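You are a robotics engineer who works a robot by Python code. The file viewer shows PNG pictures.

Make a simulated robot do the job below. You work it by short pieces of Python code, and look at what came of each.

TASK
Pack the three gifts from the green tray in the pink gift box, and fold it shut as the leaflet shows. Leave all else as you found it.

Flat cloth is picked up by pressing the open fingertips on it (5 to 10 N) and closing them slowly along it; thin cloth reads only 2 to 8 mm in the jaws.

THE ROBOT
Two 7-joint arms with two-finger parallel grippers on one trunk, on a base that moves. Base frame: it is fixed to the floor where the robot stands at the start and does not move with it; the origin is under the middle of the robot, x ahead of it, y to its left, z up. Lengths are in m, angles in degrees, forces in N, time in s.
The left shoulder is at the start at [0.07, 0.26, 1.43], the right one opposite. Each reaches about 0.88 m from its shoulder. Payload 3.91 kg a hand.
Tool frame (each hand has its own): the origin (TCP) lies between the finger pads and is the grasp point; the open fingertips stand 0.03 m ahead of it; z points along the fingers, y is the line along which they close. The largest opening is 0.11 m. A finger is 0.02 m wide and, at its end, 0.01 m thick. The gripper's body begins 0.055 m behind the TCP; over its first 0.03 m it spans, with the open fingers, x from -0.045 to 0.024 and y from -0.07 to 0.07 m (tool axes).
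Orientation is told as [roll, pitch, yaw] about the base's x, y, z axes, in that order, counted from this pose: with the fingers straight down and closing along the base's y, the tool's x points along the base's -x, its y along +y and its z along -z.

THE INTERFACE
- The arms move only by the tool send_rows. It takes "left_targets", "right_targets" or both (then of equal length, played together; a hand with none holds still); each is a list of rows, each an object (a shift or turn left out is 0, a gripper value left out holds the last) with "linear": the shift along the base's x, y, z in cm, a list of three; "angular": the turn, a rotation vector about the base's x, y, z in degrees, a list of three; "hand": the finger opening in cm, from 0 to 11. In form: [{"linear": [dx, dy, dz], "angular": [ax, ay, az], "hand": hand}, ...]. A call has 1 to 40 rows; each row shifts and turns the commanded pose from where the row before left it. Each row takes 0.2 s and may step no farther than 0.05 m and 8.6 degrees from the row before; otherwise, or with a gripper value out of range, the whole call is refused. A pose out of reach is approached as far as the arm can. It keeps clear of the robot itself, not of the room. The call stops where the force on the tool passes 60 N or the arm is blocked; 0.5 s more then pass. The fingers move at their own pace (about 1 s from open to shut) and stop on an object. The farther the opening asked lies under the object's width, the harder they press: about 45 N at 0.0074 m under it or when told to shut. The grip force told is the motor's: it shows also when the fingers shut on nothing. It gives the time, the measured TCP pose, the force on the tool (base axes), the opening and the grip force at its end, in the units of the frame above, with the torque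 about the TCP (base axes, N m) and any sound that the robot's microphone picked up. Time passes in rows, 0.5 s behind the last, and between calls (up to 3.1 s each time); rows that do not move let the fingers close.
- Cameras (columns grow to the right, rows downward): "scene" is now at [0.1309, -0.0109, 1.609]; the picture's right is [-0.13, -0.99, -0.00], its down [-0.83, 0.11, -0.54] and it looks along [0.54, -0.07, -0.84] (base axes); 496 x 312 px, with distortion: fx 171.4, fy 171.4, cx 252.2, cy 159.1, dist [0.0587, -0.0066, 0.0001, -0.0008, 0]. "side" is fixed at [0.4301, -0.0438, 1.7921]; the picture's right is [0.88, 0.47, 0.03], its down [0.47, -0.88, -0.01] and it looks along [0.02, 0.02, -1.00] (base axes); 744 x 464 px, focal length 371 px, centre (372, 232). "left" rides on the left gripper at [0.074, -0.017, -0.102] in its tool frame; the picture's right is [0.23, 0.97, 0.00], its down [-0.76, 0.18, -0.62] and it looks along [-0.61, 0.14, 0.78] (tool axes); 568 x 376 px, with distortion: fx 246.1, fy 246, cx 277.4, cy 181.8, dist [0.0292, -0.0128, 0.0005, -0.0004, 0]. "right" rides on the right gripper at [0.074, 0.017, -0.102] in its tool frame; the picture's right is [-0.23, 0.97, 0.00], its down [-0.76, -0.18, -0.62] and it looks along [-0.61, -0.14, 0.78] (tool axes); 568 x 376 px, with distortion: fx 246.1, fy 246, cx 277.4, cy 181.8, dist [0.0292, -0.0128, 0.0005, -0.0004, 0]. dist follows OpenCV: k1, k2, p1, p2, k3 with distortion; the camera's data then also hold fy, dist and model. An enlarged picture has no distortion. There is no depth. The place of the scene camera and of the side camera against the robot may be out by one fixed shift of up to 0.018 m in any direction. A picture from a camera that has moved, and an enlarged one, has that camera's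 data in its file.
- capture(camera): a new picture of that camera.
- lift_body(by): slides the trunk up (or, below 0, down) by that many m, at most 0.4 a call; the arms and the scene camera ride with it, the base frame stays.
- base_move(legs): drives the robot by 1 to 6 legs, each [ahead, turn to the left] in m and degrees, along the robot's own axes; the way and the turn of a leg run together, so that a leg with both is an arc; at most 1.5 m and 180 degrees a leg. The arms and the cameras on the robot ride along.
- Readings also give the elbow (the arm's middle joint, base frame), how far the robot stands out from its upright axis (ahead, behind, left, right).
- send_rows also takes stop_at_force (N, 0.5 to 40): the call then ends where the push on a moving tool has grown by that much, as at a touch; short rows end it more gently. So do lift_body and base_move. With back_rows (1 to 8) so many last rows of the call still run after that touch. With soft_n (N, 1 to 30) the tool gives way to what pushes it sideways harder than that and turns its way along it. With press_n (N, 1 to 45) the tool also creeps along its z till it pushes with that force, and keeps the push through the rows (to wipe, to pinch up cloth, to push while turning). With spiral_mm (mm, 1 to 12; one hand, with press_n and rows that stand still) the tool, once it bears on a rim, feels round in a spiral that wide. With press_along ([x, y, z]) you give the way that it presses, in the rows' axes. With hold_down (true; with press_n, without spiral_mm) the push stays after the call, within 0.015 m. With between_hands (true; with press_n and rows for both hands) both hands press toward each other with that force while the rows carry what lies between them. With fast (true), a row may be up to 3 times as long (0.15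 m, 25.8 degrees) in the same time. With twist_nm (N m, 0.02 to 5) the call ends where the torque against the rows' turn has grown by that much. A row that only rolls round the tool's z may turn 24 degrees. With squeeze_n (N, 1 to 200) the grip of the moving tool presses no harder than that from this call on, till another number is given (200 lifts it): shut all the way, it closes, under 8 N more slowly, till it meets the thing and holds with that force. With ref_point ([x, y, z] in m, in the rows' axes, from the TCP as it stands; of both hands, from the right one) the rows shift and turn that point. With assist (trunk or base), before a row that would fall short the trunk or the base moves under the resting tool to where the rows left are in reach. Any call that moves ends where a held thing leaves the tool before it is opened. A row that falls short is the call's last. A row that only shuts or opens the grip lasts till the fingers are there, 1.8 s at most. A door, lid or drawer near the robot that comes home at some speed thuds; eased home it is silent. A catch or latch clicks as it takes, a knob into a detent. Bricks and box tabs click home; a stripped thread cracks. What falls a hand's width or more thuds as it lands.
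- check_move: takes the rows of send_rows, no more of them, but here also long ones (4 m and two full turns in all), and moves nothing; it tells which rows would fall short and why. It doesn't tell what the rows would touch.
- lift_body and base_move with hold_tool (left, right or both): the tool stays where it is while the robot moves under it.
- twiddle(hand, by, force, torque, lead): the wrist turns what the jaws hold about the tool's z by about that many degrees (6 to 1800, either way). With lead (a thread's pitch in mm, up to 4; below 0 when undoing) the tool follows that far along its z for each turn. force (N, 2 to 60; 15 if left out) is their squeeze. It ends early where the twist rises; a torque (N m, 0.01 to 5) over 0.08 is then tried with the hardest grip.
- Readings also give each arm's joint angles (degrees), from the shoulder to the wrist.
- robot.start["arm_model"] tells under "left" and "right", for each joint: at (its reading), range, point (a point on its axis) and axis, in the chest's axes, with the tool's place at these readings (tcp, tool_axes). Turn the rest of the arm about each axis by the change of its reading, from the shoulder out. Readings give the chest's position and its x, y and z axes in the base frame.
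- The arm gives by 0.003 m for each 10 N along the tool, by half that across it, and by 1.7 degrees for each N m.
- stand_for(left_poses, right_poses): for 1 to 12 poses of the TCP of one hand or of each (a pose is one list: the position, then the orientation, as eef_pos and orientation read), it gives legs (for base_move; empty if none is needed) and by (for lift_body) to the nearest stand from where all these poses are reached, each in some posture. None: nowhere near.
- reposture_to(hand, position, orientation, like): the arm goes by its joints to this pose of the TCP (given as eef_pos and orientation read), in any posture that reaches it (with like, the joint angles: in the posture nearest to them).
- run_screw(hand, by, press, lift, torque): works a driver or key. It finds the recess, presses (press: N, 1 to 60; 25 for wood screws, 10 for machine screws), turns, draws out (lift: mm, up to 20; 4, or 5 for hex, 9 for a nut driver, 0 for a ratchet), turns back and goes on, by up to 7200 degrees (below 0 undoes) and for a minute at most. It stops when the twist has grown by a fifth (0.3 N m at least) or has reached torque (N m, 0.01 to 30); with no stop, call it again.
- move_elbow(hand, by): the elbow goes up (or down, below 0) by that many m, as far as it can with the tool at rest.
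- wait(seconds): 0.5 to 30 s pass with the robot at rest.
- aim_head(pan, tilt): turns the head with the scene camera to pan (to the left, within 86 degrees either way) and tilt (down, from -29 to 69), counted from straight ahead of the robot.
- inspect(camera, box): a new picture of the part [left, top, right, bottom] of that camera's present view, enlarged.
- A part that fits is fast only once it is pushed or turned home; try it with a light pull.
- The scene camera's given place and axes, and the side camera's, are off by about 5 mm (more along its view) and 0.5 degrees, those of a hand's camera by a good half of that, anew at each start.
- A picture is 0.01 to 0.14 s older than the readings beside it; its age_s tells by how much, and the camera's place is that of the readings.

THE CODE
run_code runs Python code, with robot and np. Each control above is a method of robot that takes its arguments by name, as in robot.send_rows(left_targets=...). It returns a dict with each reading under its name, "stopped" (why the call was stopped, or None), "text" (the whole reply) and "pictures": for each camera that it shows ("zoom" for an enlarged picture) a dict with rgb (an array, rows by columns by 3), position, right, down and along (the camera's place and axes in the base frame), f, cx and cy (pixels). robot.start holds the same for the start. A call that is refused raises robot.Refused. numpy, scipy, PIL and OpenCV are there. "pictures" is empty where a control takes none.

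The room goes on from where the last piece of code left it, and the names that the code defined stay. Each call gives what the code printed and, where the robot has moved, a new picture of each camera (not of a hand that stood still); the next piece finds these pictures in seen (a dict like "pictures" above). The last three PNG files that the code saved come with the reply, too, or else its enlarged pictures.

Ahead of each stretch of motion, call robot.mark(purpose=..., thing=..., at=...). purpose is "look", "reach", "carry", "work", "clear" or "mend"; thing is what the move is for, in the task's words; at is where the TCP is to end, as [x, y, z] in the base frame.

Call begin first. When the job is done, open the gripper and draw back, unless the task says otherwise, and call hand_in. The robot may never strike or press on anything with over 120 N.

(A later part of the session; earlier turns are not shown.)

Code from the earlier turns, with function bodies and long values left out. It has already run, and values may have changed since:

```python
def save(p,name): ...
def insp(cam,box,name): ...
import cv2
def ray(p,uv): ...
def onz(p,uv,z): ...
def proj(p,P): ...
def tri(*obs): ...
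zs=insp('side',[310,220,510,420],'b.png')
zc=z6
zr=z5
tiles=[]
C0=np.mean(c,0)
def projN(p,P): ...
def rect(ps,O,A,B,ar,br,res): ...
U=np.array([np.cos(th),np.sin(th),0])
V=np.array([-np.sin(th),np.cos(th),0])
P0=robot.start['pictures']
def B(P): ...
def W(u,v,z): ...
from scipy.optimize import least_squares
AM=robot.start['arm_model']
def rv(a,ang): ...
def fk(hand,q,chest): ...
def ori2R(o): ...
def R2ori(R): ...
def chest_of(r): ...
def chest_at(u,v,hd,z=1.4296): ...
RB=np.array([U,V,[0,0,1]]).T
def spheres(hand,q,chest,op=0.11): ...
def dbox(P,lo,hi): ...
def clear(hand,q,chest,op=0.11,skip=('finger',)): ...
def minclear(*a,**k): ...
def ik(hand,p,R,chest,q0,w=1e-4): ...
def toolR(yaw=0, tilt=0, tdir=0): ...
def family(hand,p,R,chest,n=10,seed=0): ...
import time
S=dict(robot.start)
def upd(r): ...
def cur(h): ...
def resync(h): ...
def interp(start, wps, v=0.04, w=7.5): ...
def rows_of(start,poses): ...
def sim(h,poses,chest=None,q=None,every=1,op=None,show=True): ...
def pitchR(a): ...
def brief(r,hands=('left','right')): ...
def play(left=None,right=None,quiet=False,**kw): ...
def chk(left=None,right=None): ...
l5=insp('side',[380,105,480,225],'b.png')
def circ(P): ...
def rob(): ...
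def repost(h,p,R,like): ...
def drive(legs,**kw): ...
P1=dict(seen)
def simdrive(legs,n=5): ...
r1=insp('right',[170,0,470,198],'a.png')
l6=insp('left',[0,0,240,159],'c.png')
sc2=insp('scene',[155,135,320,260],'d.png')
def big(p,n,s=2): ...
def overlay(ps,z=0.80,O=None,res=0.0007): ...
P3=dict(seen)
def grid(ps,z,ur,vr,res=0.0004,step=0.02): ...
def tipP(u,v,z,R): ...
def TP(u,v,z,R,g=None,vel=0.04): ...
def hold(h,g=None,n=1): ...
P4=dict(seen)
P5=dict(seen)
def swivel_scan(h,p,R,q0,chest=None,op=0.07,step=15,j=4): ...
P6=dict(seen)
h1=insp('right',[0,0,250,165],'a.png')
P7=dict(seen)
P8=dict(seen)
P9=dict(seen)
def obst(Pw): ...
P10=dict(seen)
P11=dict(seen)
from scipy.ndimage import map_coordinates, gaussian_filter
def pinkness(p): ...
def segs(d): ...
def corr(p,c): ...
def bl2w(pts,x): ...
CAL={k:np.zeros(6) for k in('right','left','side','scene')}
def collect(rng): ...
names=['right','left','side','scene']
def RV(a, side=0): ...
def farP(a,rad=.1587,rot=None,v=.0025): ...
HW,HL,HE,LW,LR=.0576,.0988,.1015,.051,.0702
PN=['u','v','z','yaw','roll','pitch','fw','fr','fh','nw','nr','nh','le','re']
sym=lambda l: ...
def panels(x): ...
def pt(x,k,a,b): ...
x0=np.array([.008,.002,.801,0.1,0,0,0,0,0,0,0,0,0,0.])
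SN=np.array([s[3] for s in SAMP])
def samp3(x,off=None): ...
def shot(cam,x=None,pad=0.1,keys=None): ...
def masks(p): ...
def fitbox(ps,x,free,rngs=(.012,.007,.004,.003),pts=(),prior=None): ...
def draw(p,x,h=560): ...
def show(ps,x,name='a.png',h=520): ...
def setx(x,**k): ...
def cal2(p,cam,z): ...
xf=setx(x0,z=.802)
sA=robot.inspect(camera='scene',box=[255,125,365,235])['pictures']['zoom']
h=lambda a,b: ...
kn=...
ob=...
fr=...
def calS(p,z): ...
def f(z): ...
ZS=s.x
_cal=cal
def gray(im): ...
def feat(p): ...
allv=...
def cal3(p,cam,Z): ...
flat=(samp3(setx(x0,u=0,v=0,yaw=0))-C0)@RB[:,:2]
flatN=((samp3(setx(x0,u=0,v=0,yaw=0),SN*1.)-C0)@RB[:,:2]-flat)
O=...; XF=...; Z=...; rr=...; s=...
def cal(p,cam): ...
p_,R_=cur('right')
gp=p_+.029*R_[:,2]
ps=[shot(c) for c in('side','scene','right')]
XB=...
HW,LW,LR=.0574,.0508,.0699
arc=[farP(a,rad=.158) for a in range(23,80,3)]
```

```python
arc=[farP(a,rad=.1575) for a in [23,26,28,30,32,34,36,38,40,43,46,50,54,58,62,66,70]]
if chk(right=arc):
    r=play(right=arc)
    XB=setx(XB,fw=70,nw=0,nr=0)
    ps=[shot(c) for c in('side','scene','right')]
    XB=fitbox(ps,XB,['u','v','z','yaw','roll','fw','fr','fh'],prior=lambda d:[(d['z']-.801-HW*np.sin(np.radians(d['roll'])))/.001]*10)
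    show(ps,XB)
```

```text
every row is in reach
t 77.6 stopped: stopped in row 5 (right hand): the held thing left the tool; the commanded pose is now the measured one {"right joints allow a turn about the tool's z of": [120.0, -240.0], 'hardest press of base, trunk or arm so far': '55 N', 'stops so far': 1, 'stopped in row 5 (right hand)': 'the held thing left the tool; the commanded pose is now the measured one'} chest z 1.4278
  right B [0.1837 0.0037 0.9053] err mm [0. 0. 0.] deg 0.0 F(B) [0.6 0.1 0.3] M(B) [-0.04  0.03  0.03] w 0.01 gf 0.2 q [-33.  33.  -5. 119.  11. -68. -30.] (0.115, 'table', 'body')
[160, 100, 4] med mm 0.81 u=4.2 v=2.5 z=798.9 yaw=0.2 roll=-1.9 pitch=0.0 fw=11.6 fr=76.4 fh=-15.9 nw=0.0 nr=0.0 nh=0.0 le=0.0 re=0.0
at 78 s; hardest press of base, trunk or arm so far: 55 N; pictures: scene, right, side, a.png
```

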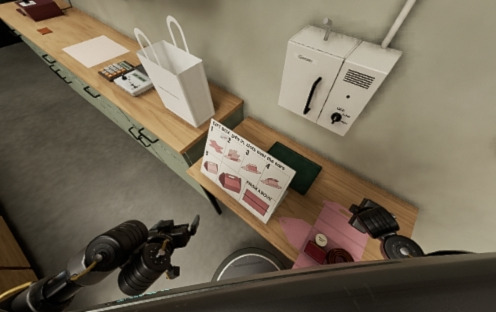

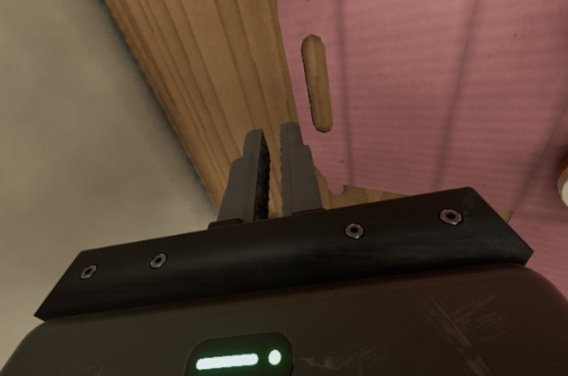

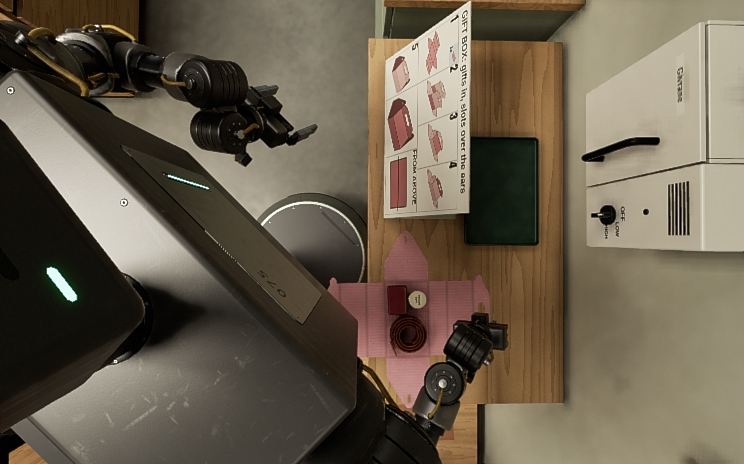

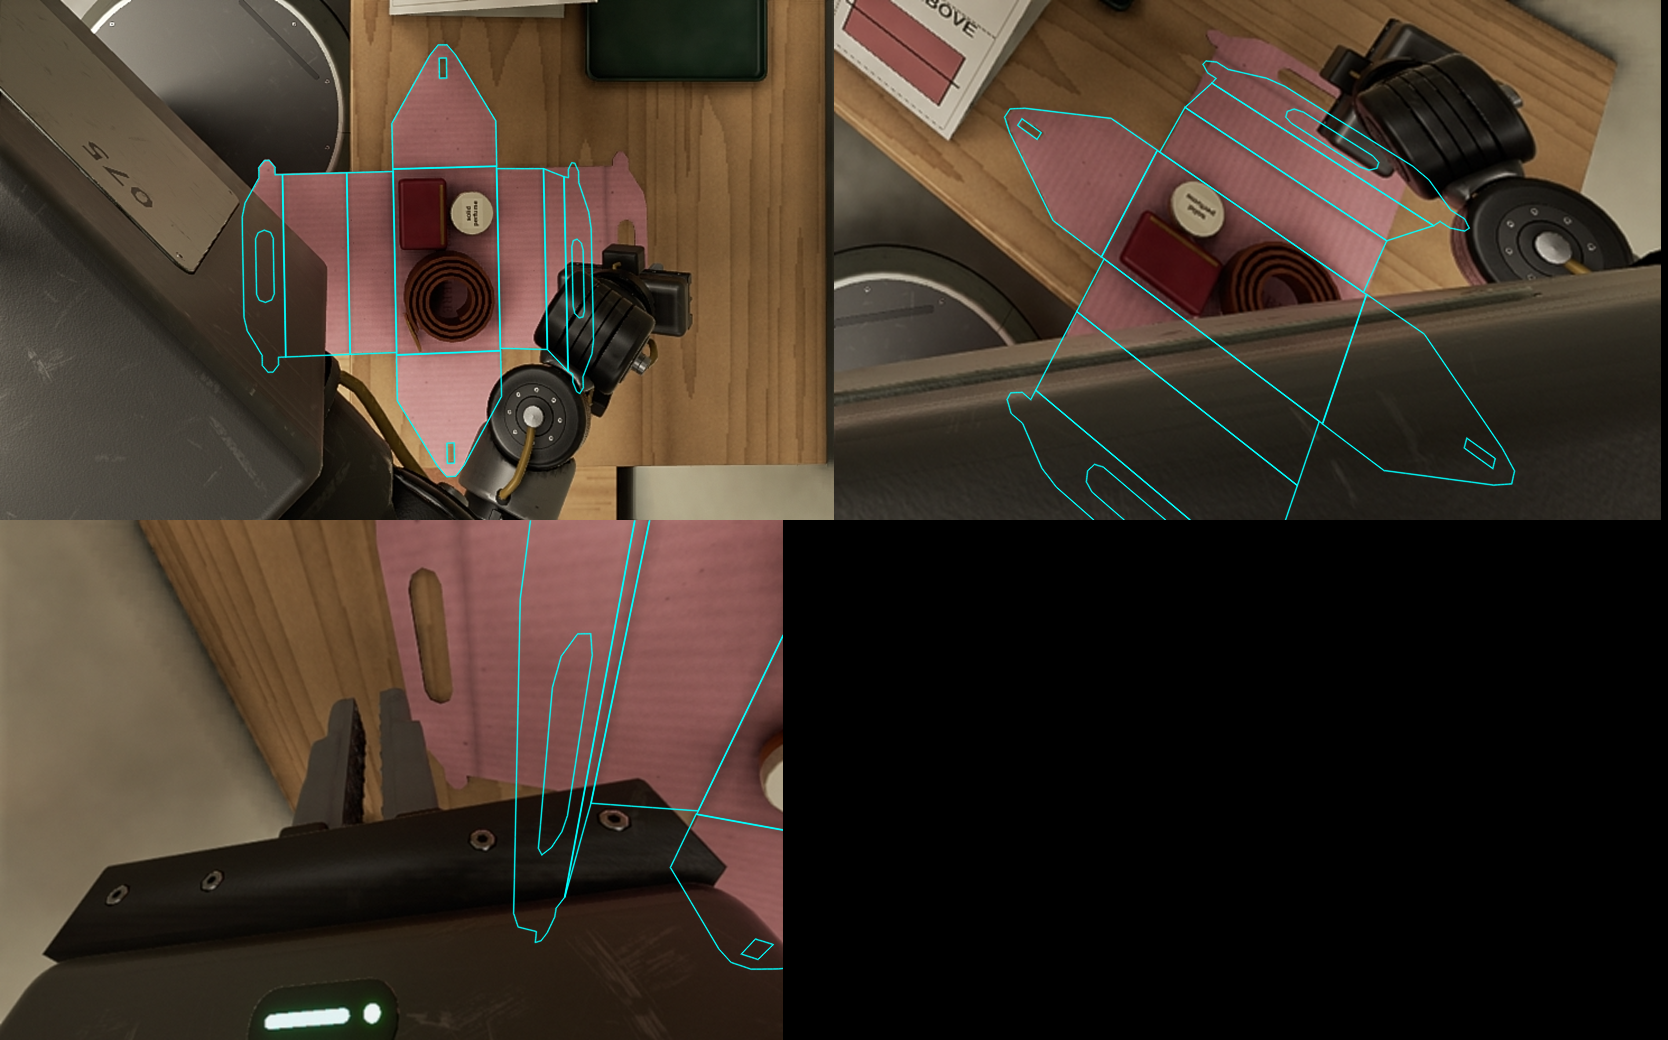

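```python
XB=setx(x0,u=.005)
ps=[shot(c) for c in('side','scene','right')]
XB=fitbox(ps,XB,['u','v','yaw','fw','fr','fh','nr'])
z=insp('right',[270,10,370,150],'b.png');big(z,'b.png')
show(ps,XB)
print(robot.capture(camera='left')['pictures']['left']['along'])
```

```text
[202, 148, 71] med mm 0.87 u=3.9 v=1.9 z=801.0 yaw=0.1 roll=0.0 pitch=0.0 fw=-1.7 fr=2.0 fh=3.1 nw=0.0 nr=-8.5 nh=0.0 le=0.0 re=0.0
[ 0.1459  0.9669 -0.2095]
at 78 s; hardest press of base, trunk or arm so far: 55 N; pictures: b.png, a.png
```

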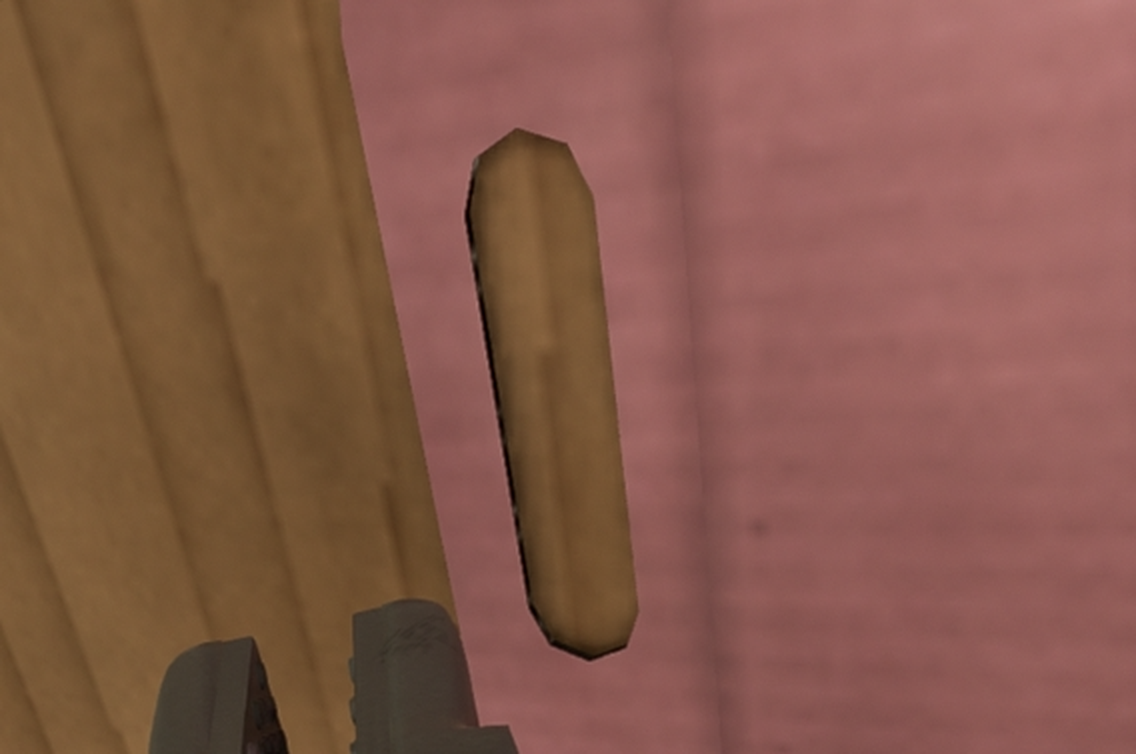

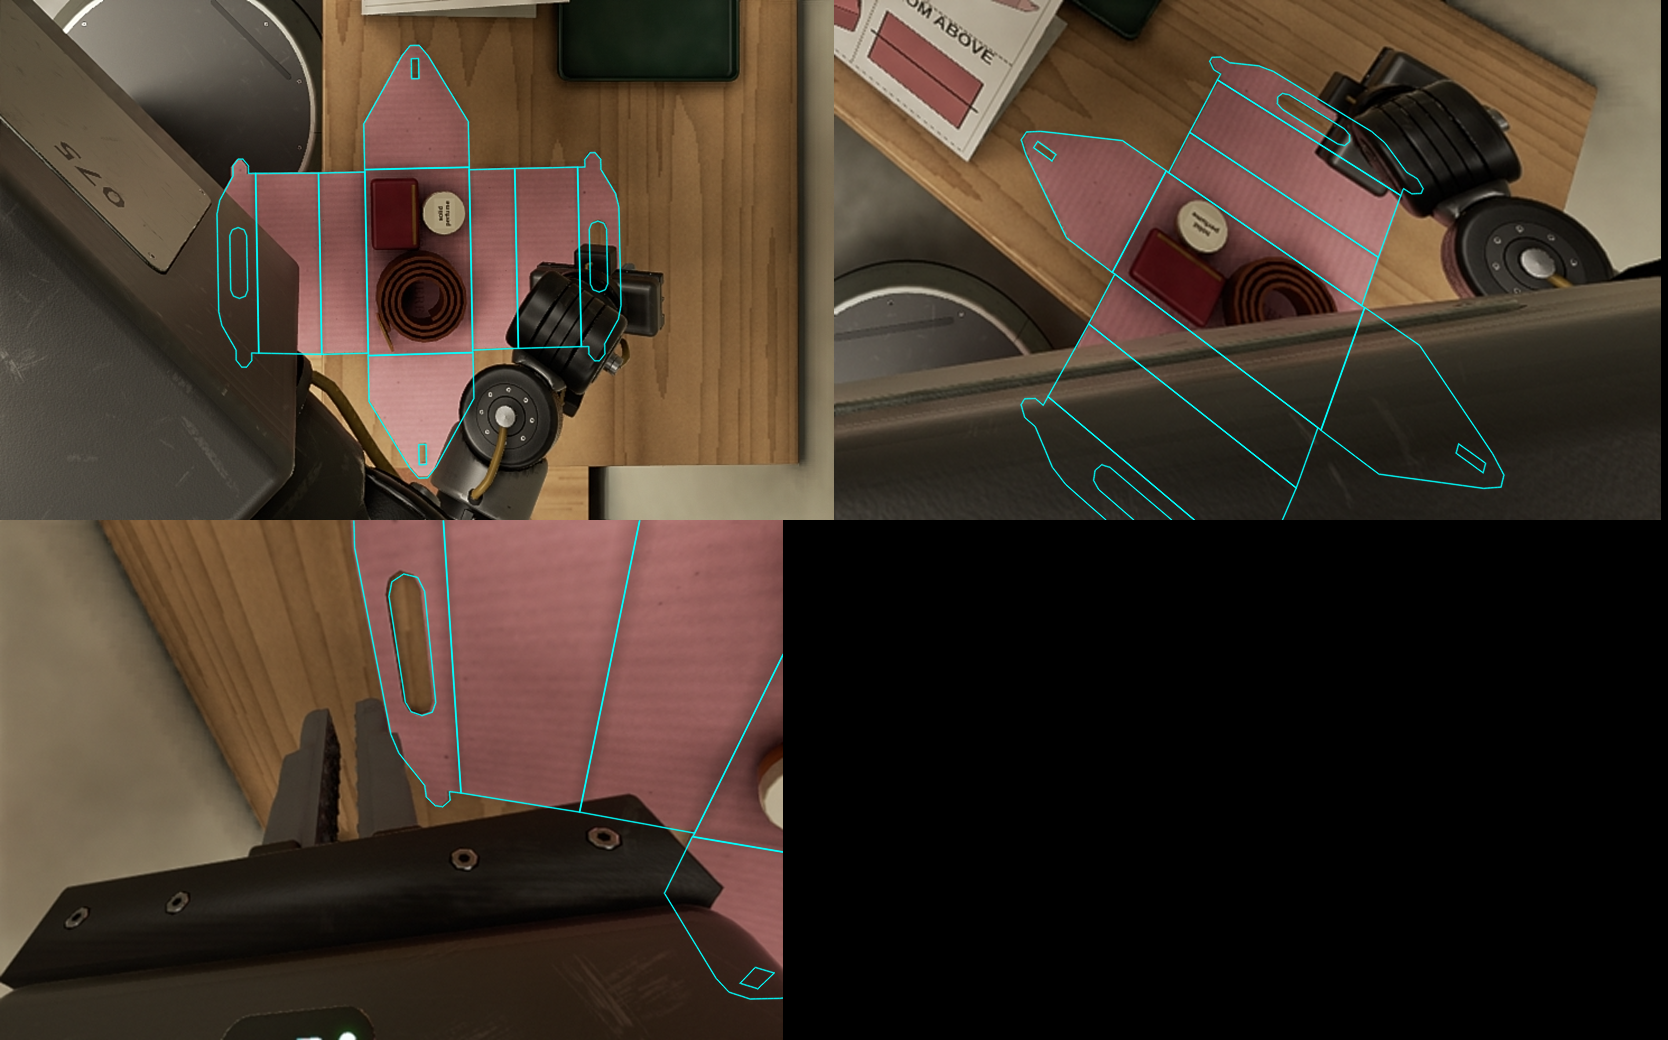

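```python
ps=[cal(P1['left'],'left'),cal3(zr,'right',Z),cal(zc,'scene'),cal(sc2,'scene'),cal(zs,'side'),cal3(P11['right'],'right',Z)]
xx=fitbox(ps,setx(x0,z=.8022),['u','v','z','nr','nh','le','re'],rngs=(.006,.004,.003))
show(ps[:4],xx)
```

```text
[171, 173, 326, 285, 292, 167] med mm 0.55 u=7.4 v=2.3 z=801.2 yaw=0.1 roll=0.0 pitch=0.0 fw=0.0 fr=0.0 fh=0.0 nw=0.0 nr=-2.2 nh=8.8 le=-0.1 re=-0.4
at 78 s; hardest press of base, trunk or arm so far: 55 N; pictures: a.png
```

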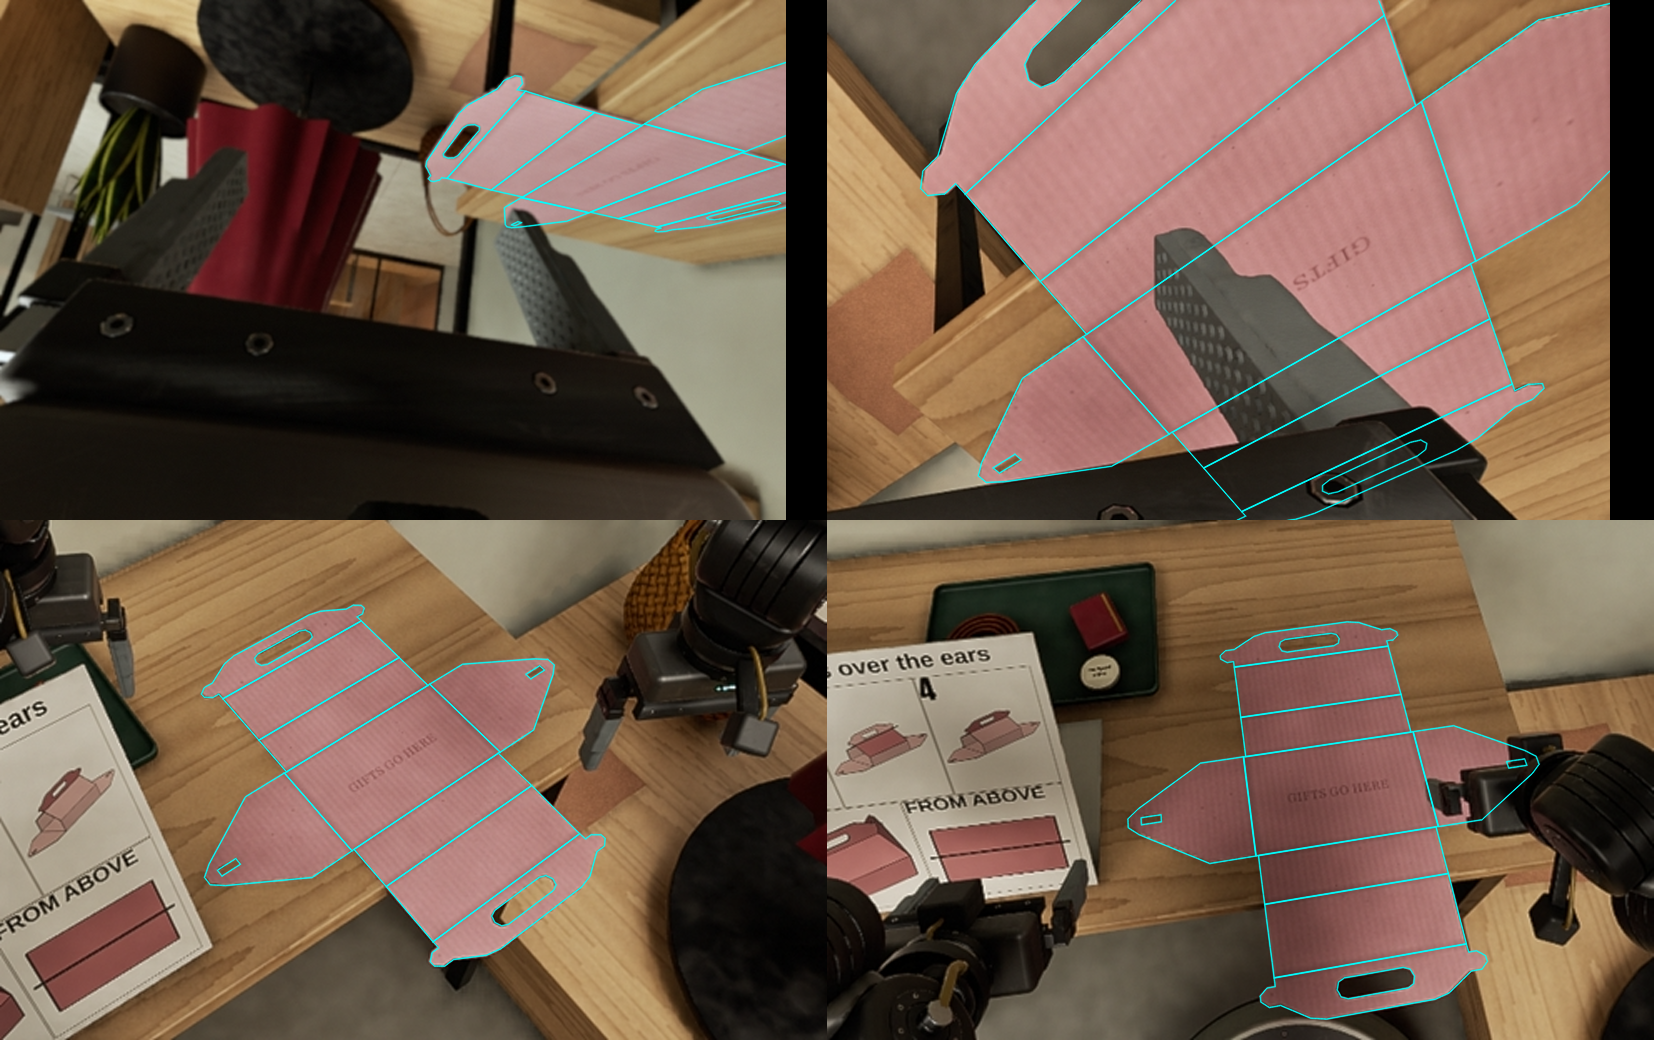

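```python
def Rzy(zd,yd): # tool axes from pointing and closing directions in table coordinates
    z=np.array(zd,float);z/=np.linalg.norm(z);y=np.array(yd,float);y-=z*(y@z);y/=np.linalg.norm(y);return RB@np.array([np.cross(y,z),y,z]).T
def nearR(a,side=45):
    # left hand on the near handle whose plane is raised by a; camera on the +V side
    a,s=np.radians([a,side]);d=np.array([-np.cos(a),0,np.sin(a)]);n=np.array([np.sin(a),0,np.cos(a)])
    return Rzy(-d*np.cos(s)+np.array([0,-np.sin(s),0]),-n)
print(RB.T@nearR(0),RB.T@nearR(90))
def nearP(x,a=.012,b=.04,side=45,g=None):
    d=dict(zip(PN,x));R=nearR(d['nw']+d['nr']+d['nh'],side);R=rv([0,0,1],np.radians(d['yaw']))@R
    return(pt(x,'nh',a,b)-.03*R[:,2],R,g)
def selfclear(hand,q,ch):
    Sx=[s for s in spheres(hand,q,ch,.03) if s[2]!='upper'];P=(np.array([s[0] for s in Sx])-ch[0])@ch[1];r=np.array([s[1] for s in Sx])
    return float(min((dbox(P,[-.1,-.19,-.36],[.13,.19,.1])-r).min(),(dbox(P,[-.2,-.09,-1.4],[0,.09,0])-r).min()))
def track(hand,poses,ch,q0):
    rg=np.array(AM[hand]['range']);q=np.array(q0,float);Q=[];em=0;cl=(1,);sc=1
    for p,R,*_ in poses:
        q,e=ik(hand,p,R,ch,q);Q.append(q);em=max(em,e);cl=min(cl,minclear(hand,q,ch,.03));sc=min(sc,selfclear(hand,q,ch))
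    Q=np.array(Q);mg=np.minimum(Q-rg[:,0],rg[:,1]-Q).min()
    return dict(err=round(em,4),margin=round(mg),step=round(abs(np.diff(Q,axis=0)).max()),clear=cl,self=round(sc,3),q0=Q[0].round(),q1=Q[-1].round())
xb=setx(x0,u=.004)
Lpath=lambda side:[nearP(setx(xb,nw=a),side=side) for a in range(0,91,10)]+[nearP(setx(xb,nw=90,nr=a,nh=-b),side=side) for a,b in((15,5),(30,20),(45,45))]
Rpath=[TP(u,0,z,RV(a,s))[:3] for u,z,a,s in[(.218,.80,0,0),(.2,.86,0,0),(.15,.92,0,0),(.1,.95,0,0),(.06,.93,10,10),(.02,.91,10,15),(.004,.90,0,15),(-.02,.92,-12,15),(-.045,.945,-25,15)]]
for stand in[(-.45,.09,20,1.33),(-.42,.09,10,1.30),(-.47,.09,25,1.28),(-.50,.09,30,1.25),(-.40,.10,0,1.25)]:
    ch=chest_at(*stand);print(stand)
    print('  R',track('right',Rpath,ch,[45,25,-60,50,-40,-30,30]))
    for sd in(45,30):
        for q0 in([0,10,0,50,0,40,90],[0,10,0,50,0,40,-90]):print('  L',sd,track('left',Lpath(sd),ch,q0))
```

```text
[[-0.7071  0.      0.7071]
 [-0.7071  0.     -0.7071]
 [ 0.     -1.      0.    ]] [[-0.     -1.      0.    ]
 [-0.7071 -0.     -0.7071]
 [ 0.7071 -0.     -0.7071]]
(-0.45, 0.09, 20, 1.33)
  R {'err': 0.0, 'margin': 2, 'step': 25, 'clear': (0.074, 'table', 'body'), 'self': 0.185, 'q0': array([ 62.,  24., -77.,  46., -72., -18.,  36.]), 'q1': array([ 72.,  51., -91., 119., -68.,   9.,  89.])}
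  L 45 {'err': 0.0755, 'margin': 2, 'step': 68, 'clear': (-0.037, 'leaflet', 'j5'), 'self': -0.056, 'q0': array([-16.,   6., -44.,  79., -23.,  22.,  74.]), 'q1': array([ 32., -21., -14.,  53., -82., -50., 170.])}
  L 45 {'err': 0.1849, 'margin': 2, 'step': 31, 'clear': (-0.037, 'leaflet', 'j6'), 'self': -0.056, 'q0': array([   8.,  -12., -145.,    4.,   82.,   14., -170.]), 'q1': array([  54.,  -21., -145.,    4.,   58.,   75.,  -57.])}
  L 30 {'err': 0.0634, 'margin': 2, 'step': 33, 'clear': (0.115, 'leaflet', 'body'), 'self': -0.056, 'q0': array([-24.,  -0., -42.,  77., -12.,  27.,  69.]), 'q1': array([  23.,  -21.,  -57.,   87.,   80., -113.,   58.])}
  L 30 {'err': 0.2307, 'margin': 2, 'step': 79, 'clear': (-0.035, 'leaflet', 'j5'), 'self': -0.056, 'q0': array([   3.,  -14., -145.,    4.,   82.,    0., -170.]), 'q1': array([  58.,  -21., -145.,    4.,   64.,   85.,  -43.])}
(-0.42, 0.09, 10, 1.3)
  R {'err': 0.0, 'margin': 2, 'step': 25, 'clear': (0.074, 'table', 'body'), 'self': 0.186, 'q0': array([ 66.,  12., -77.,  43., -77., -21.,  35.]), 'q1': array([ 79.,  39., -93., 119., -70.,  12.,  93.])}
  L 45 {'err': 0.122, 'margin': 2, 'step': 45, 'clear': (0.023, 'leaflet', 'j5'), 'self': -0.056, 'q0': array([-27.,   9., -40.,  91., -17.,  21.,  73.]), 'q1': array([  9., -21.,  -5.,  93., -82., -61., 170.])}
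  L 45 {'err': 0.2264, 'margin': 2, 'step': 44, 'clear': (-0.047, 'table', 'j5'), 'self': -0.056, 'q0': array([   5.,  -11., -145.,    4.,   82.,    6., -170.]), 'q1': array([  58.,  -17., -145.,    4.,   82.,   83.,  -26.])}
  L 30 {'err': 0.0434, 'margin': 2, 'step': 70, 'clear': (0.1, 'leaflet', 'j6'), 'self': -0.056, 'q0': array([-33.,   1., -38.,  88.,  -6.,  28.,  68.]), 'q1': array([  14.,  -21.,  -39.,  101.,   46., -113.,   81.])}
  L 30 {'err': 0.2425, 'margin': 2, 'step': 164, 'clear': (0.047, 'table', 'body'), 'self': -0.056, 'q0': array([  -2.,  -21.,  -29.,    4.,   82.,  113., -170.]), 'q1': array([  55.,    2.,  -66.,   94.,  -82.,  -25., -114.])}
(-0.47, 0.09, 25, 1.28)
  R {'err': 0.0, 'margin': 2, 'step': 22, 'clear': (0.074, 'table', 'body'), 'self': 0.193, 'q0': array([ 66.,  35., -78.,  57., -78., -16.,  44.]), 'q1': array([ 83.,  60., -96., 124., -67.,  15.,  93.])}
  L 45 {'err': 0.0958, 'margin': 2, 'step': 44, 'clear': (-0.026, 'leaflet', 'j6'), 'self': -0.056, 'q0': array([-15.,   5., -45.,  89., -25.,  11.,  77.]), 'q1': array([ 48., -21., -28.,  36., -82., -28., 170.])}
  L 45 {'err': 0.1929, 'margin': 2, 'step': 70, 'clear': (-0.046, 'leaflet', 'j6'), 'self': -0.056, 'q0': array([  11.,  -15., -145.,    4.,   82.,   19., -170.]), 'q1': array([  96.,  -21., -144.,   77.,   12.,   19.,  -86.])}
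  L 30 {'err': 0.0963, 'margin': 2, 'step': 36, 'clear': (0.115, 'leaflet', 'body'), 'self': -0.056, 'q0': array([-24.,   0., -44.,  88., -14.,  16.,  70.]), 'q1': array([  27.,  -21.,  -64.,   93.,   76., -113.,   68.])}
  L 30 {'err': 0.211, 'margin': 2, 'step': 112, 'clear': (0.06, 'table', 'body'), 'self': -0.056, 'q0': array([   6.,  -17., -145.,    4.,   82.,    6., -170.]), 'q1': array([  85.,  -18., -108.,   72.,  -46.,   12., -111.])}
(-0.5, 0.09, 30, 1.25)
  R {'err': 0.0, 'margin': 2, 'step': 21, 'clear': (0.074, 'table', 'body'), 'self': 0.213, 'q0': array([ 66.,  41., -71.,  57., -82., -16.,  42.]), 'q1': array([  92.,   67., -102.,  125.,  -66.,   20.,   92.])}
  L 45 {'err': 0.1074, 'margin': 2, 'step': 37, 'clear': (-0.009, 'leaflet', 'j6'), 'self': -0.056, 'q0': array([-10.,   3., -47.,  90., -28.,   5.,  81.]), 'q1': array([ 50., -21., -37.,  41., -79., -18., 170.])}
  L 45 {'err': 0.1858, 'margin': 2, 'step': 97, 'clear': (-0.025, 'leaflet', 'j6'), 'self': -0.056, 'q0': array([  14.,  -19., -145.,    4.,   82.,   22., -170.]), 'q1': array([  83.,  -19., -109.,   62.,  -33.,   27., -117.])}
  L 30 {'err': 0.1359, 'margin': 2, 'step': 101, 'clear': (0.121, 'leaflet', 'body'), 'self': -0.056, 'q0': array([-21.,  -2., -46.,  91., -16.,   8.,  71.]), 'q1': array([  31.,  -21.,  -70.,   96.,   77., -113.,   71.])}
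  L 30 {'err': 0.1889, 'margin': 2, 'step': 105, 'clear': (0.064, 'table', 'body'), 'self': -0.056, 'q0': array([   9.,  -20., -145.,    4.,   82.,   10., -170.]), 'q1': array([  81.,  -21.,  -96.,   64.,  -55.,   10., -123.])}
(-0.4, 0.1, 0, 1.25)
  R {'err': 0.0, 'margin': 2, 'step': 24, 'clear': (0.074, 'table', 'body'), 'self': 0.191, 'q0': array([ 72.,   1., -80.,  38., -81., -18.,  34.]), 'q1': array([ 86.,  28., -93., 117., -72.,  19.,  94.])}
  L 45 {'err': 0.0552, 'margin': 2, 'step': 82, 'clear': (0.025, 'leaflet', 'elbow'), 'self': -0.056, 'q0': array([-37.,   8., -37., 103., -10.,  19.,  71.]), 'q1': array([   5.,  -21.,  -29.,  121.,   49., -113.,   79.])}
  L 45 {'err': 0.2814, 'margin': 2, 'step': 69, 'clear': (-0.047, 'table', 'j6'), 'self': -0.056, 'q0': array([  -7.,  -17.,  -33.,   17.,   82.,  113., -170.]), 'q1': array([  61.,  -14., -145.,    4.,   82.,   85.,  -18.])}
  L 30 {'err': 0.0637, 'margin': 2, 'step': 100, 'clear': (0.1, 'leaflet', 'j6'), 'self': -0.056, 'q0': array([-43.,  -0., -37.,  99.,  -1.,  27.,  65.]), 'q1': array([   5.,  -21.,  -29.,  119.,   20., -113.,  104.])}
  L 30 {'err': 0.3337, 'margin': 2, 'step': 145, 'clear': (-0.025, 'table', 'body'), 'self': -0.056, 'q0': array([ -14.,  -21.,  -20.,   25.,   82.,  113., -170.]), 'q1': array([  67.,  -21., -145.,    4.,   82.,  104.,    2.])}
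at 78 s; hardest press of base, trunk or arm so far: 55 N; pictures: none, as the robot has not moved
```

```python
RG=np.array(AM['left']['range'],float)
def logR(R):
    v=np.array([R[2,1]-R[1,2],R[0,2]-R[2,0],R[1,0]-R[0,1]])/2;s=np.linalg.norm(v);return v if s<1e-9 else v/s*np.arctan2(s,(np.trace(R)-1)/2)
def ikf(hand,p,R,ch,q0,ns=0.,it=25):
    q=np.clip(np.array(q0,float),RG[:,0]+1,RG[:,1]-1)
    for k in range(it):
        pp,RR,pts,ax=fk(hand,q,ch);e=np.r_[p-pp,.2*logR(R@RR.T)];en=np.linalg.norm(e)
        if en<1e-4 and(k>2 or not ns):break
        J=np.vstack([np.cross(ax,pp-pts).T,.2*ax.T]);m=np.minimum(q-RG[:,0],RG[:,1]-q);w=np.clip(m/20,.05,1);Jw=J*w
        Ji=Jw.T@np.linalg.inv(Jw@Jw.T+1e-5*np.eye(6));dq=np.degrees(w*(Ji@e))
        if ns and k<2:
            n=np.linalg.svd(J)[2][-1];g=np.exp(-(q-RG[:,0])/15)-np.exp(-(RG[:,1]-q)/15);dq+=n*np.clip(40*(n@g),-ns,ns)
        dq*=min(1,20/abs(dq).max());q=np.clip(q+dq,RG[:,0]+1,RG[:,1]-1)
    return q,en
def selfclear(hand,q,ch):
    Sx=[s for s in spheres(hand,q,ch,.03) if s[2]!='upper'];P=(np.array([s[0] for s in Sx])-ch[0])@ch[1];r=np.array([s[1] for s in Sx])
    return float(min((dbox(P,[-.1,-.17,-.12],[.16,.17,.1])-r).min(),(dbox(P,[-.2,-.09,-1.4],[0,.09,0])-r).min()))
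def track(hand,poses,ch,q0,ns=0,full=False):
    q=np.array(q0,float);Q=[];em=0;cl=(1,);sc=1
    for p,R,*_ in poses:
        q,e=ikf(hand,p,R,ch,q,ns);Q.append(q);em=max(em,e)
        if e>.003 and not full:return None
    for q in Q[::2]+[Q[-1]]:cl=min(cl,minclear(hand,q,ch,.03));sc=min(sc,selfclear(hand,q,ch))
    Q=np.array(Q);mg=np.minimum(Q-RG[:,0],RG[:,1]-Q).min()
    d=dict(margin=round(mg),step=round(abs(np.diff(Q,axis=0)).max()),clear=cl,self=round(sc,3),q0=Q[0].round().astype(int).tolist(),q1=Q[-1].round().astype(int).tolist())
    if full:d['Q']=Q;d['err']=em
    return d
def best(hand,poses,ch,n=14,seed=0):
    rng=np.random.default_rng(seed);o=[]
    for i in range(n):
        q0=[rng.uniform(-20,70),rng.uniform(0,60),rng.uniform(-130,20),rng.uniform(40,110),rng.uniform(-60,60),rng.uniform(-70,70),rng.uniform(-130,130)]
        t=track(hand,poses,ch,q0)
        if t:o.append(t)
    return max(o,key=lambda t:min(t['margin'],25)-max(0,t['step']-18)-500*max(0,.05-min(t['clear'][0],t['self']))) if o else None
t0=time.time()
for stand in[(-.45,.09,20,1.36),(-.40,.09,10,1.33),(-.38,.09,15,1.40),(-.37,.09,0,1.31),(-.50,.09,30,1.30)]:
    ch=chest_at(*stand);print(stand)
    print('  R',best('right',Rpath,ch))
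    for sd in(45,30,10):print('  L',sd,best('left',Lpath(sd),ch))
print(time.time()-t0)
```

```text
(-0.45, 0.09, 20, 1.36)
  R {'margin': 13, 'step': 24, 'clear': (0.074, 'table', 'body'), 'self': 0.221, 'q0': [76, 19, -134, 53, -42, 15, 66], 'q1': [90, 45, -127, 117, -42, 10, 89]}
  L 45 None
  L 30 None
  L 10 None
(-0.4, 0.09, 10, 1.33)
  R {'margin': 15, 'step': 24, 'clear': (0.074, 'table', 'body'), 'self': 0.184, 'q0': [79, 10, -129, 59, -49, 10, 66], 'q1': [88, 35, -117, 121, -50, 9, 95]}
  L 45 None
  L 30 None
  L 10 None
(-0.38, 0.09, 15, 1.4)
  R {'margin': 16, 'step': 25, 'clear': (0.074, 'table', 'body'), 'self': 0.183, 'q0': [72, 15, -131, 59, -42, 5, 68], 'q1': [80, 39, -124, 120, -42, 0, 91]}
  L 45 None
  L 30 None
  L 10 None
(-0.37, 0.09, 0, 1.31)
  R {'margin': 16, 'step': 23, 'clear': (0.074, 'table', 'body'), 'self': 0.174, 'q0': [80, -2, -128, 54, -53, 12, 64], 'q1': [89, 24, -112, 119, -54, 12, 96]}
  L 45 None
  L 30 None
  L 10 None
(-0.5, 0.09, 30, 1.3)
  R {'margin': 13, 'step': 22, 'clear': (0.074, 'table', 'body'), 'self': 0.231, 'q0': [83, 36, -129, 61, -48, 14, 63], 'q1': [98, 63, -123, 121, -53, 16, 89]}
  L 45 None
  L 30 None
  L 10 None
2.6825082302093506
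at 78 s; hardest press of base, trunk or arm so far: 55 N; pictures: none, as the robot has not moved
```

```python
FL=np.diag([-1.,-1,1])
def Lp(side,a0,flip=False):
    P=[nearP(setx(xb,nw=a),side=side) for a in range(a0,91,5)]+[nearP(setx(xb,nw=90,nr=a,nh=-b),side=side) for a,b in((10,3),(20,10),(32,27),(45,45))]
    return [(p,R@FL,g) for p,R,g in P] if flip else P
for stand in[(-.45,.09,20,1.36),(-.38,.09,15,1.42),(-.37,.09,0,1.33),(-.52,.07,25,1.25)]:
    ch=chest_at(*stand);print(stand)
    for sd in(60,45,20,0,-20):
        for fl in(False,True):
            for a0 in(0,25,45,60):
                b=best('left',Lp(sd,a0,fl),ch,n=20)
                if b:print('  L',sd,fl,a0,b)
                if b and b['margin']>8:break
```

```text
(-0.45, 0.09, 20, 1.36)
  L 60 False 60 {'margin': 8, 'step': 9, 'clear': (0.025, 'leaflet', 'j6'), 'self': 0.198, 'q0': [55, 13, -117, 104, 4, -13, -164], 'q1': [61, 2, -104, 72, -23, 19, -132]}
  L 60 True 0 {'margin': 25, 'step': 8, 'clear': (0.021, 'leaflet', 'j6'), 'self': 0.116, 'q0': [16, 13, -103, 68, 26, 29, -63], 'q1': [54, 2, -88, 69, -39, 15, 36]}
  L 45 False 60 {'margin': 15, 'step': 10, 'clear': (0.06, 'leaflet', 'j5'), 'self': 0.158, 'q0': [56, 9, -115, 111, -4, -37, -157], 'q1': [67, -3, -105, 76, -34, 7, -125]}
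  L 45 True 0 {'margin': 19, 'step': 13, 'clear': (0.046, 'leaflet', 'j5'), 'self': 0.049, 'q0': [6, 10, -98, 68, 37, 25, -67], 'q1': [54, -3, -78, 71, -56, -4, 37]}
  L 20 False 45 {'margin': 4, 'step': 11, 'clear': (0.13, 'leaflet', 'j6'), 'self': 0.07, 'q0': [62, -19, -130, 111, -45, -83, -99], 'q1': [71, -16, -100, 68, -61, -6, -119]}
  L 20 False 60 {'margin': 5, 'step': 12, 'clear': (0.119, 'leaflet', 'j5'), 'self': 0.08, 'q0': [57, -9, -104, 110, -66, -64, -104], 'q1': [65, -16, -89, 65, -69, -14, -126]}
  L 20 True 45 {'margin': 1, 'step': 12, 'clear': (0.102, 'leaflet', 'cam'), 'self': 0.057, 'q0': [62, -22, -130, 109, -62, -82, 98], 'q1': [86, -22, -126, 74, -35, 9, 82]}
  L 20 True 60 {'margin': 5, 'step': 12, 'clear': (0.102, 'leaflet', 'cam'), 'self': 0.084, 'q0': [52, -8, -99, 109, -68, -66, 72], 'q1': [62, -16, -83, 63, -73, -19, 51]}
(-0.38, 0.09, 15, 1.42)
  L 60 False 60 {'margin': 3, 'step': 13, 'clear': (0.024, 'leaflet', 'j6'), 'self': 0.169, 'q0': [52, 11, -139, 103, 31, -17, -169], 'q1': [55, 10, -112, 82, -10, 10, -134]}
  L 60 True 0 {'margin': 33, 'step': 9, 'clear': (0.02, 'leaflet', 'j6'), 'self': 0.05, 'q0': [4, 10, -99, 51, 34, 42, -63], 'q1': [44, 12, -89, 80, -31, 6, 32]}
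  L 45 False 60 {'margin': 3, 'step': 13, 'clear': (0.047, 'leaflet', 'j5'), 'self': 0.143, 'q0': [56, 3, -144, 111, 33, -43, -166], 'q1': [76, -5, -141, 88, 4, -2, -107]}
  L 45 True 0 {'margin': 25, 'step': 13, 'clear': (0.033, 'leaflet', 'j5'), 'self': -0.014, 'q0': [-6, 5, -88, 47, 40, 43, -66], 'q1': [41, 7, -77, 84, -51, -15, 34]}
  L 20 False 45 {'margin': 4, 'step': 12, 'clear': (0.123, 'leaflet', 'j6'), 'self': 0.031, 'q0': [46, -19, -136, 104, -66, -95, -78], 'q1': [78, -14, -126, 86, -36, -8, -97]}
  L 20 False 60 {'margin': 13, 'step': 10, 'clear': (0.107, 'leaflet', 'j5'), 'self': 0.104, 'q0': [52, -8, -119, 111, -51, -76, -104], 'q1': [55, -6, -91, 81, -66, -26, -119]}
  L 20 True 60 {'margin': 4, 'step': 13, 'clear': (0.102, 'leaflet', 'cam'), 'self': 0.083, 'q0': [62, -19, -131, 111, -59, -70, 103], 'q1': [81, -17, -132, 87, -30, -6, 88]}
  L 0 False 60 {'margin': 1, 'step': 23, 'clear': (0.175, 'leaflet', 'elbow'), 'self': 0.068, 'q0': [45, -20, -143, 99, 79, -110, 146], 'q1': [22, -21, -71, 72, 59, -107, 89]}
  L 0 True 45 {'margin': 1, 'step': 11, 'clear': (0.148, 'leaflet', 'cam'), 'self': 0.006, 'q0': [40, -16, -137, 100, 4, -106, 31], 'q1': [17, -19, -62, 78, 28, -105, -69]}
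  L 0 True 60 {'margin': 1, 'step': 17, 'clear': (0.148, 'leaflet', 'cam'), 'self': 0.069, 'q0': [30, -4, -108, 105, 1, -102, 5], 'q1': [17, -19, -62, 78, 28, -105, -69]}
(-0.37, 0.09, 0, 1.33)
  L 60 True 0 {'margin': 16, 'step': 12, 'clear': (0.006, 'leaflet', 'j5'), 'self': 0.024, 'q0': [-1, 24, -97, 85, 41, 25, -75], 'q1': [49, 32, -92, 111, -20, -9, 48]}
  L 45 True 0 {'margin': 10, 'step': 28, 'clear': (0.02, 'leaflet', 'j5'), 'self': -0.032, 'q0': [-12, 17, -89, 80, 49, 27, -78], 'q1': [65, 25, -104, 115, -28, -21, 67]}
(-0.52, 0.07, 25, 1.25)
  L 60 False 45 {'margin': 10, 'step': 9, 'clear': (0.018, 'leaflet', 'j6'), 'self': 0.15, 'q0': [77, 3, -135, 109, 26, -17, -162], 'q1': [83, -9, -125, 65, 2, 35, -103]}
  L 60 True 0 {'margin': 16, 'step': 9, 'clear': (0.023, 'leaflet', 'j6'), 'self': 0.175, 'q0': [30, 16, -103, 89, 17, 14, -58], 'q1': [70, -7, -89, 59, -43, 28, 43]}
  L 45 False 45 {'margin': 9, 'step': 12, 'clear': (0.054, 'leaflet', 'j6'), 'self': 0.123, 'q0': [78, -1, -132, 116, 17, -41, -157], 'q1': [89, -14, -122, 67, -16, 30, -105]}
  L 45 True 0 {'margin': 9, 'step': 14, 'clear': (0.058, 'leaflet', 'cam'), 'self': 0.133, 'q0': [20, 15, -99, 92, 28, 6, -68], 'q1': [73, -13, -83, 57, -59, 14, 42]}
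at 78 s; hardest press of base, trunk or arm so far: 55 N; pictures: none, as the robot has not moved
```

```python
u,v,hd=rob();q=np.array(S['right_joint angles'],float);p,R=cur('right')
for d,a in[[-.035,-23.5],[-.08,0]]:
    for i in range(6):
        hd+=a/12;u+=d/6*np.cos(np.radians(hd));v+=d/6*np.sin(np.radians(hd));hd+=a/12
        ch=chest_at(u,v,hd);q,e=ikf('right',p,R,ch,q);print(np.round([u,v,hd],3),round(e,4),q.round(),clear('right',q,ch,.02)['manneq'],minclear('left',S['left_joint angles'],ch))
ch=chest_at(u,v,hd,1.37)
print(best('right',Rpath,ch));print(best('left',Lp(50,0,True),ch,n=20))
```

```text
[-0.339  0.13  40.183] 0.0 [-27.  33. -10. 117.  11. -70. -33.] (0.285, 'elbow') (0.197, 'leaflet', 'finger')
[-0.343  0.126 36.267] 0.0 [-20.  32. -13. 115.  10. -72. -35.] (0.281, 'elbow') (0.183, 'leaflet', 'finger')
[-0.348  0.123 32.35 ] 0.0 [-14.  31. -17. 113.   9. -73. -37.] (0.28, 'elbow') (0.169, 'leaflet', 'finger')
[-0.353  0.12  28.433] 0.0 [ -9.  29. -21. 110.   8. -74. -39.] (0.279, 'elbow') (0.156, 'leaflet', 'finger')
[-0.358  0.117 24.517] 0.0 [ -3.  27. -24. 107.   7. -74. -41.] (0.279, 'elbow') (0.145, 'leaflet', 'finger')
[-0.364  0.115 20.6  ] 0.0 [  2.  24. -27. 103.   5. -74. -42.] (0.28, 'elbow') (0.134, 'leaflet', 'finger')
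[-0.376  0.111 20.6  ] 0.0 [  3.  23. -26. 101.   4. -74. -43.] (0.28, 'elbow') (0.145, 'leaflet', 'finger')
[-0.389  0.106 20.6  ] 0.0 [  5.  22. -25.  99.   3. -73. -43.] (0.279, 'elbow') (0.156, 'leaflet', 'finger')
[-0.401  0.101 20.6  ] 0.0 [  6.  21. -24.  97.   2. -73. -44.] (0.28, 'elbow') (0.167, 'leaflet', 'finger')
[-0.414  0.096 20.6  ] 0.0 [  8.  20. -23.  95.   1. -73. -44.] (0.28, 'elbow') (0.177, 'leaflet', 'finger')
[-0.426  0.092 20.6  ] 0.0 [ 10.  19. -23.  92.   0. -72. -44.] (0.281, 'elbow') (0.188, 'leaflet', 'finger')
[-0.439  0.087 20.6  ] 0.0 [ 11.  18. -22.  90.  -1. -71. -45.] (0.278, 'upper') (0.199, 'leaflet', 'finger')
{'margin': 14, 'step': 24, 'clear': (0.074, 'table', 'body'), 'self': 0.215, 'q0': [75, 20, -133, 55, -42, 12, 67], 'q1': [88, 46, -126, 118, -42, 7, 90]}
{'margin': 22, 'step': 11, 'clear': (0.044, 'leaflet', 'j5'), 'self': 0.064, 'q0': [8, 11, -100, 66, 33, 28, -65], 'q1': [53, 0, -84, 72, -49, 2, 36]}
at 78 s; hardest press of base, trunk or arm so far: 55 N; pictures: none, as the robot has not moved
```

```python
robot.mark(purpose='reach',thing='near handle of the gift box',at=W(-.19,.06,.80).tolist())
r=drive([[-.035,-23.5],[-.08,0]],hold_tool='right')
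if not r['stopped']:
    r=upd(robot.lift_body(by=-.06,hold_tool='right'));resync('left');resync('right');brief(r)
ps=[shot(c) for c in('side','scene','right','left')]
XB=fitbox(ps,setx(x0,u=.004,z=.8015),['u','v','yaw','fw','nr'])
show(ps,XB)
```

```text
t 83.6 stopped: None {'hardest press of base, trunk or arm so far': '55 N', 'stops so far': 1} chest z 1.4288
  left B [-0.2373  0.3897  0.9894] err mm [0. 0. 0.] deg 0.0 F(B) [ 1.1 -0.5 -0.6] M(B) [ 0.02 -0.02  0.  ] w 0.1097 gf 0.1 q [  5.  35. -50. 138. -83. -97. 141.] (0.203, 'leaflet', 'finger')
  right B [0.1819 0.0025 0.9052] err mm [0. 0. 0.] deg 0.0 F(B) [-0.8  0.1  0.3] M(B) [0.02 0.01 0.02] w 0.0 gf 21.8 q [ 12.  19. -23.  89.  -3. -72. -42.] (0.116, 'table', 'body')
robot [-0.4434  0.0881 20.7   ] [0.584, 0.284, 0.539, 0.446]
t 85.2 stopped: None {'hardest press of base, trunk or arm so far': '55 N', 'stops so far': 1} chest z 1.3688
  left B [-0.2379  0.3908  0.9302] err mm [0. 0. 0.] deg 0.0 F(B) [0.3 0.9 0. ] M(B) [0.   0.01 0.01] w 0.1097 gf 0.1 q [  5.  35. -50. 138. -83. -97. 141.] (0.173, 'leaflet', 'finger')
  right B [0.1819 0.0029 0.9056] err mm [0. 0. 0.] deg 0.0 F(B) [-0.3  0.4 -0.4] M(B) [0.   0.01 0.  ] w 0.0 gf 21.9 q [ 12.  17. -16.  99.  -8. -82. -44.] (0.116, 'table', 'body')
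[218, 272, 71, 38] med mm 0.90 u=3.7 v=2.3 z=801.5 yaw=0.1 roll=0.0 pitch=0.0 fw=0.2 fr=0.0 fh=0.0 nw=0.0 nr=-2.9 nh=0.0 le=0.0 re=0.0
at 85 s; hardest press of base, trunk or arm so far: 55 N; pictures: scene, right, left, side, a.png
```

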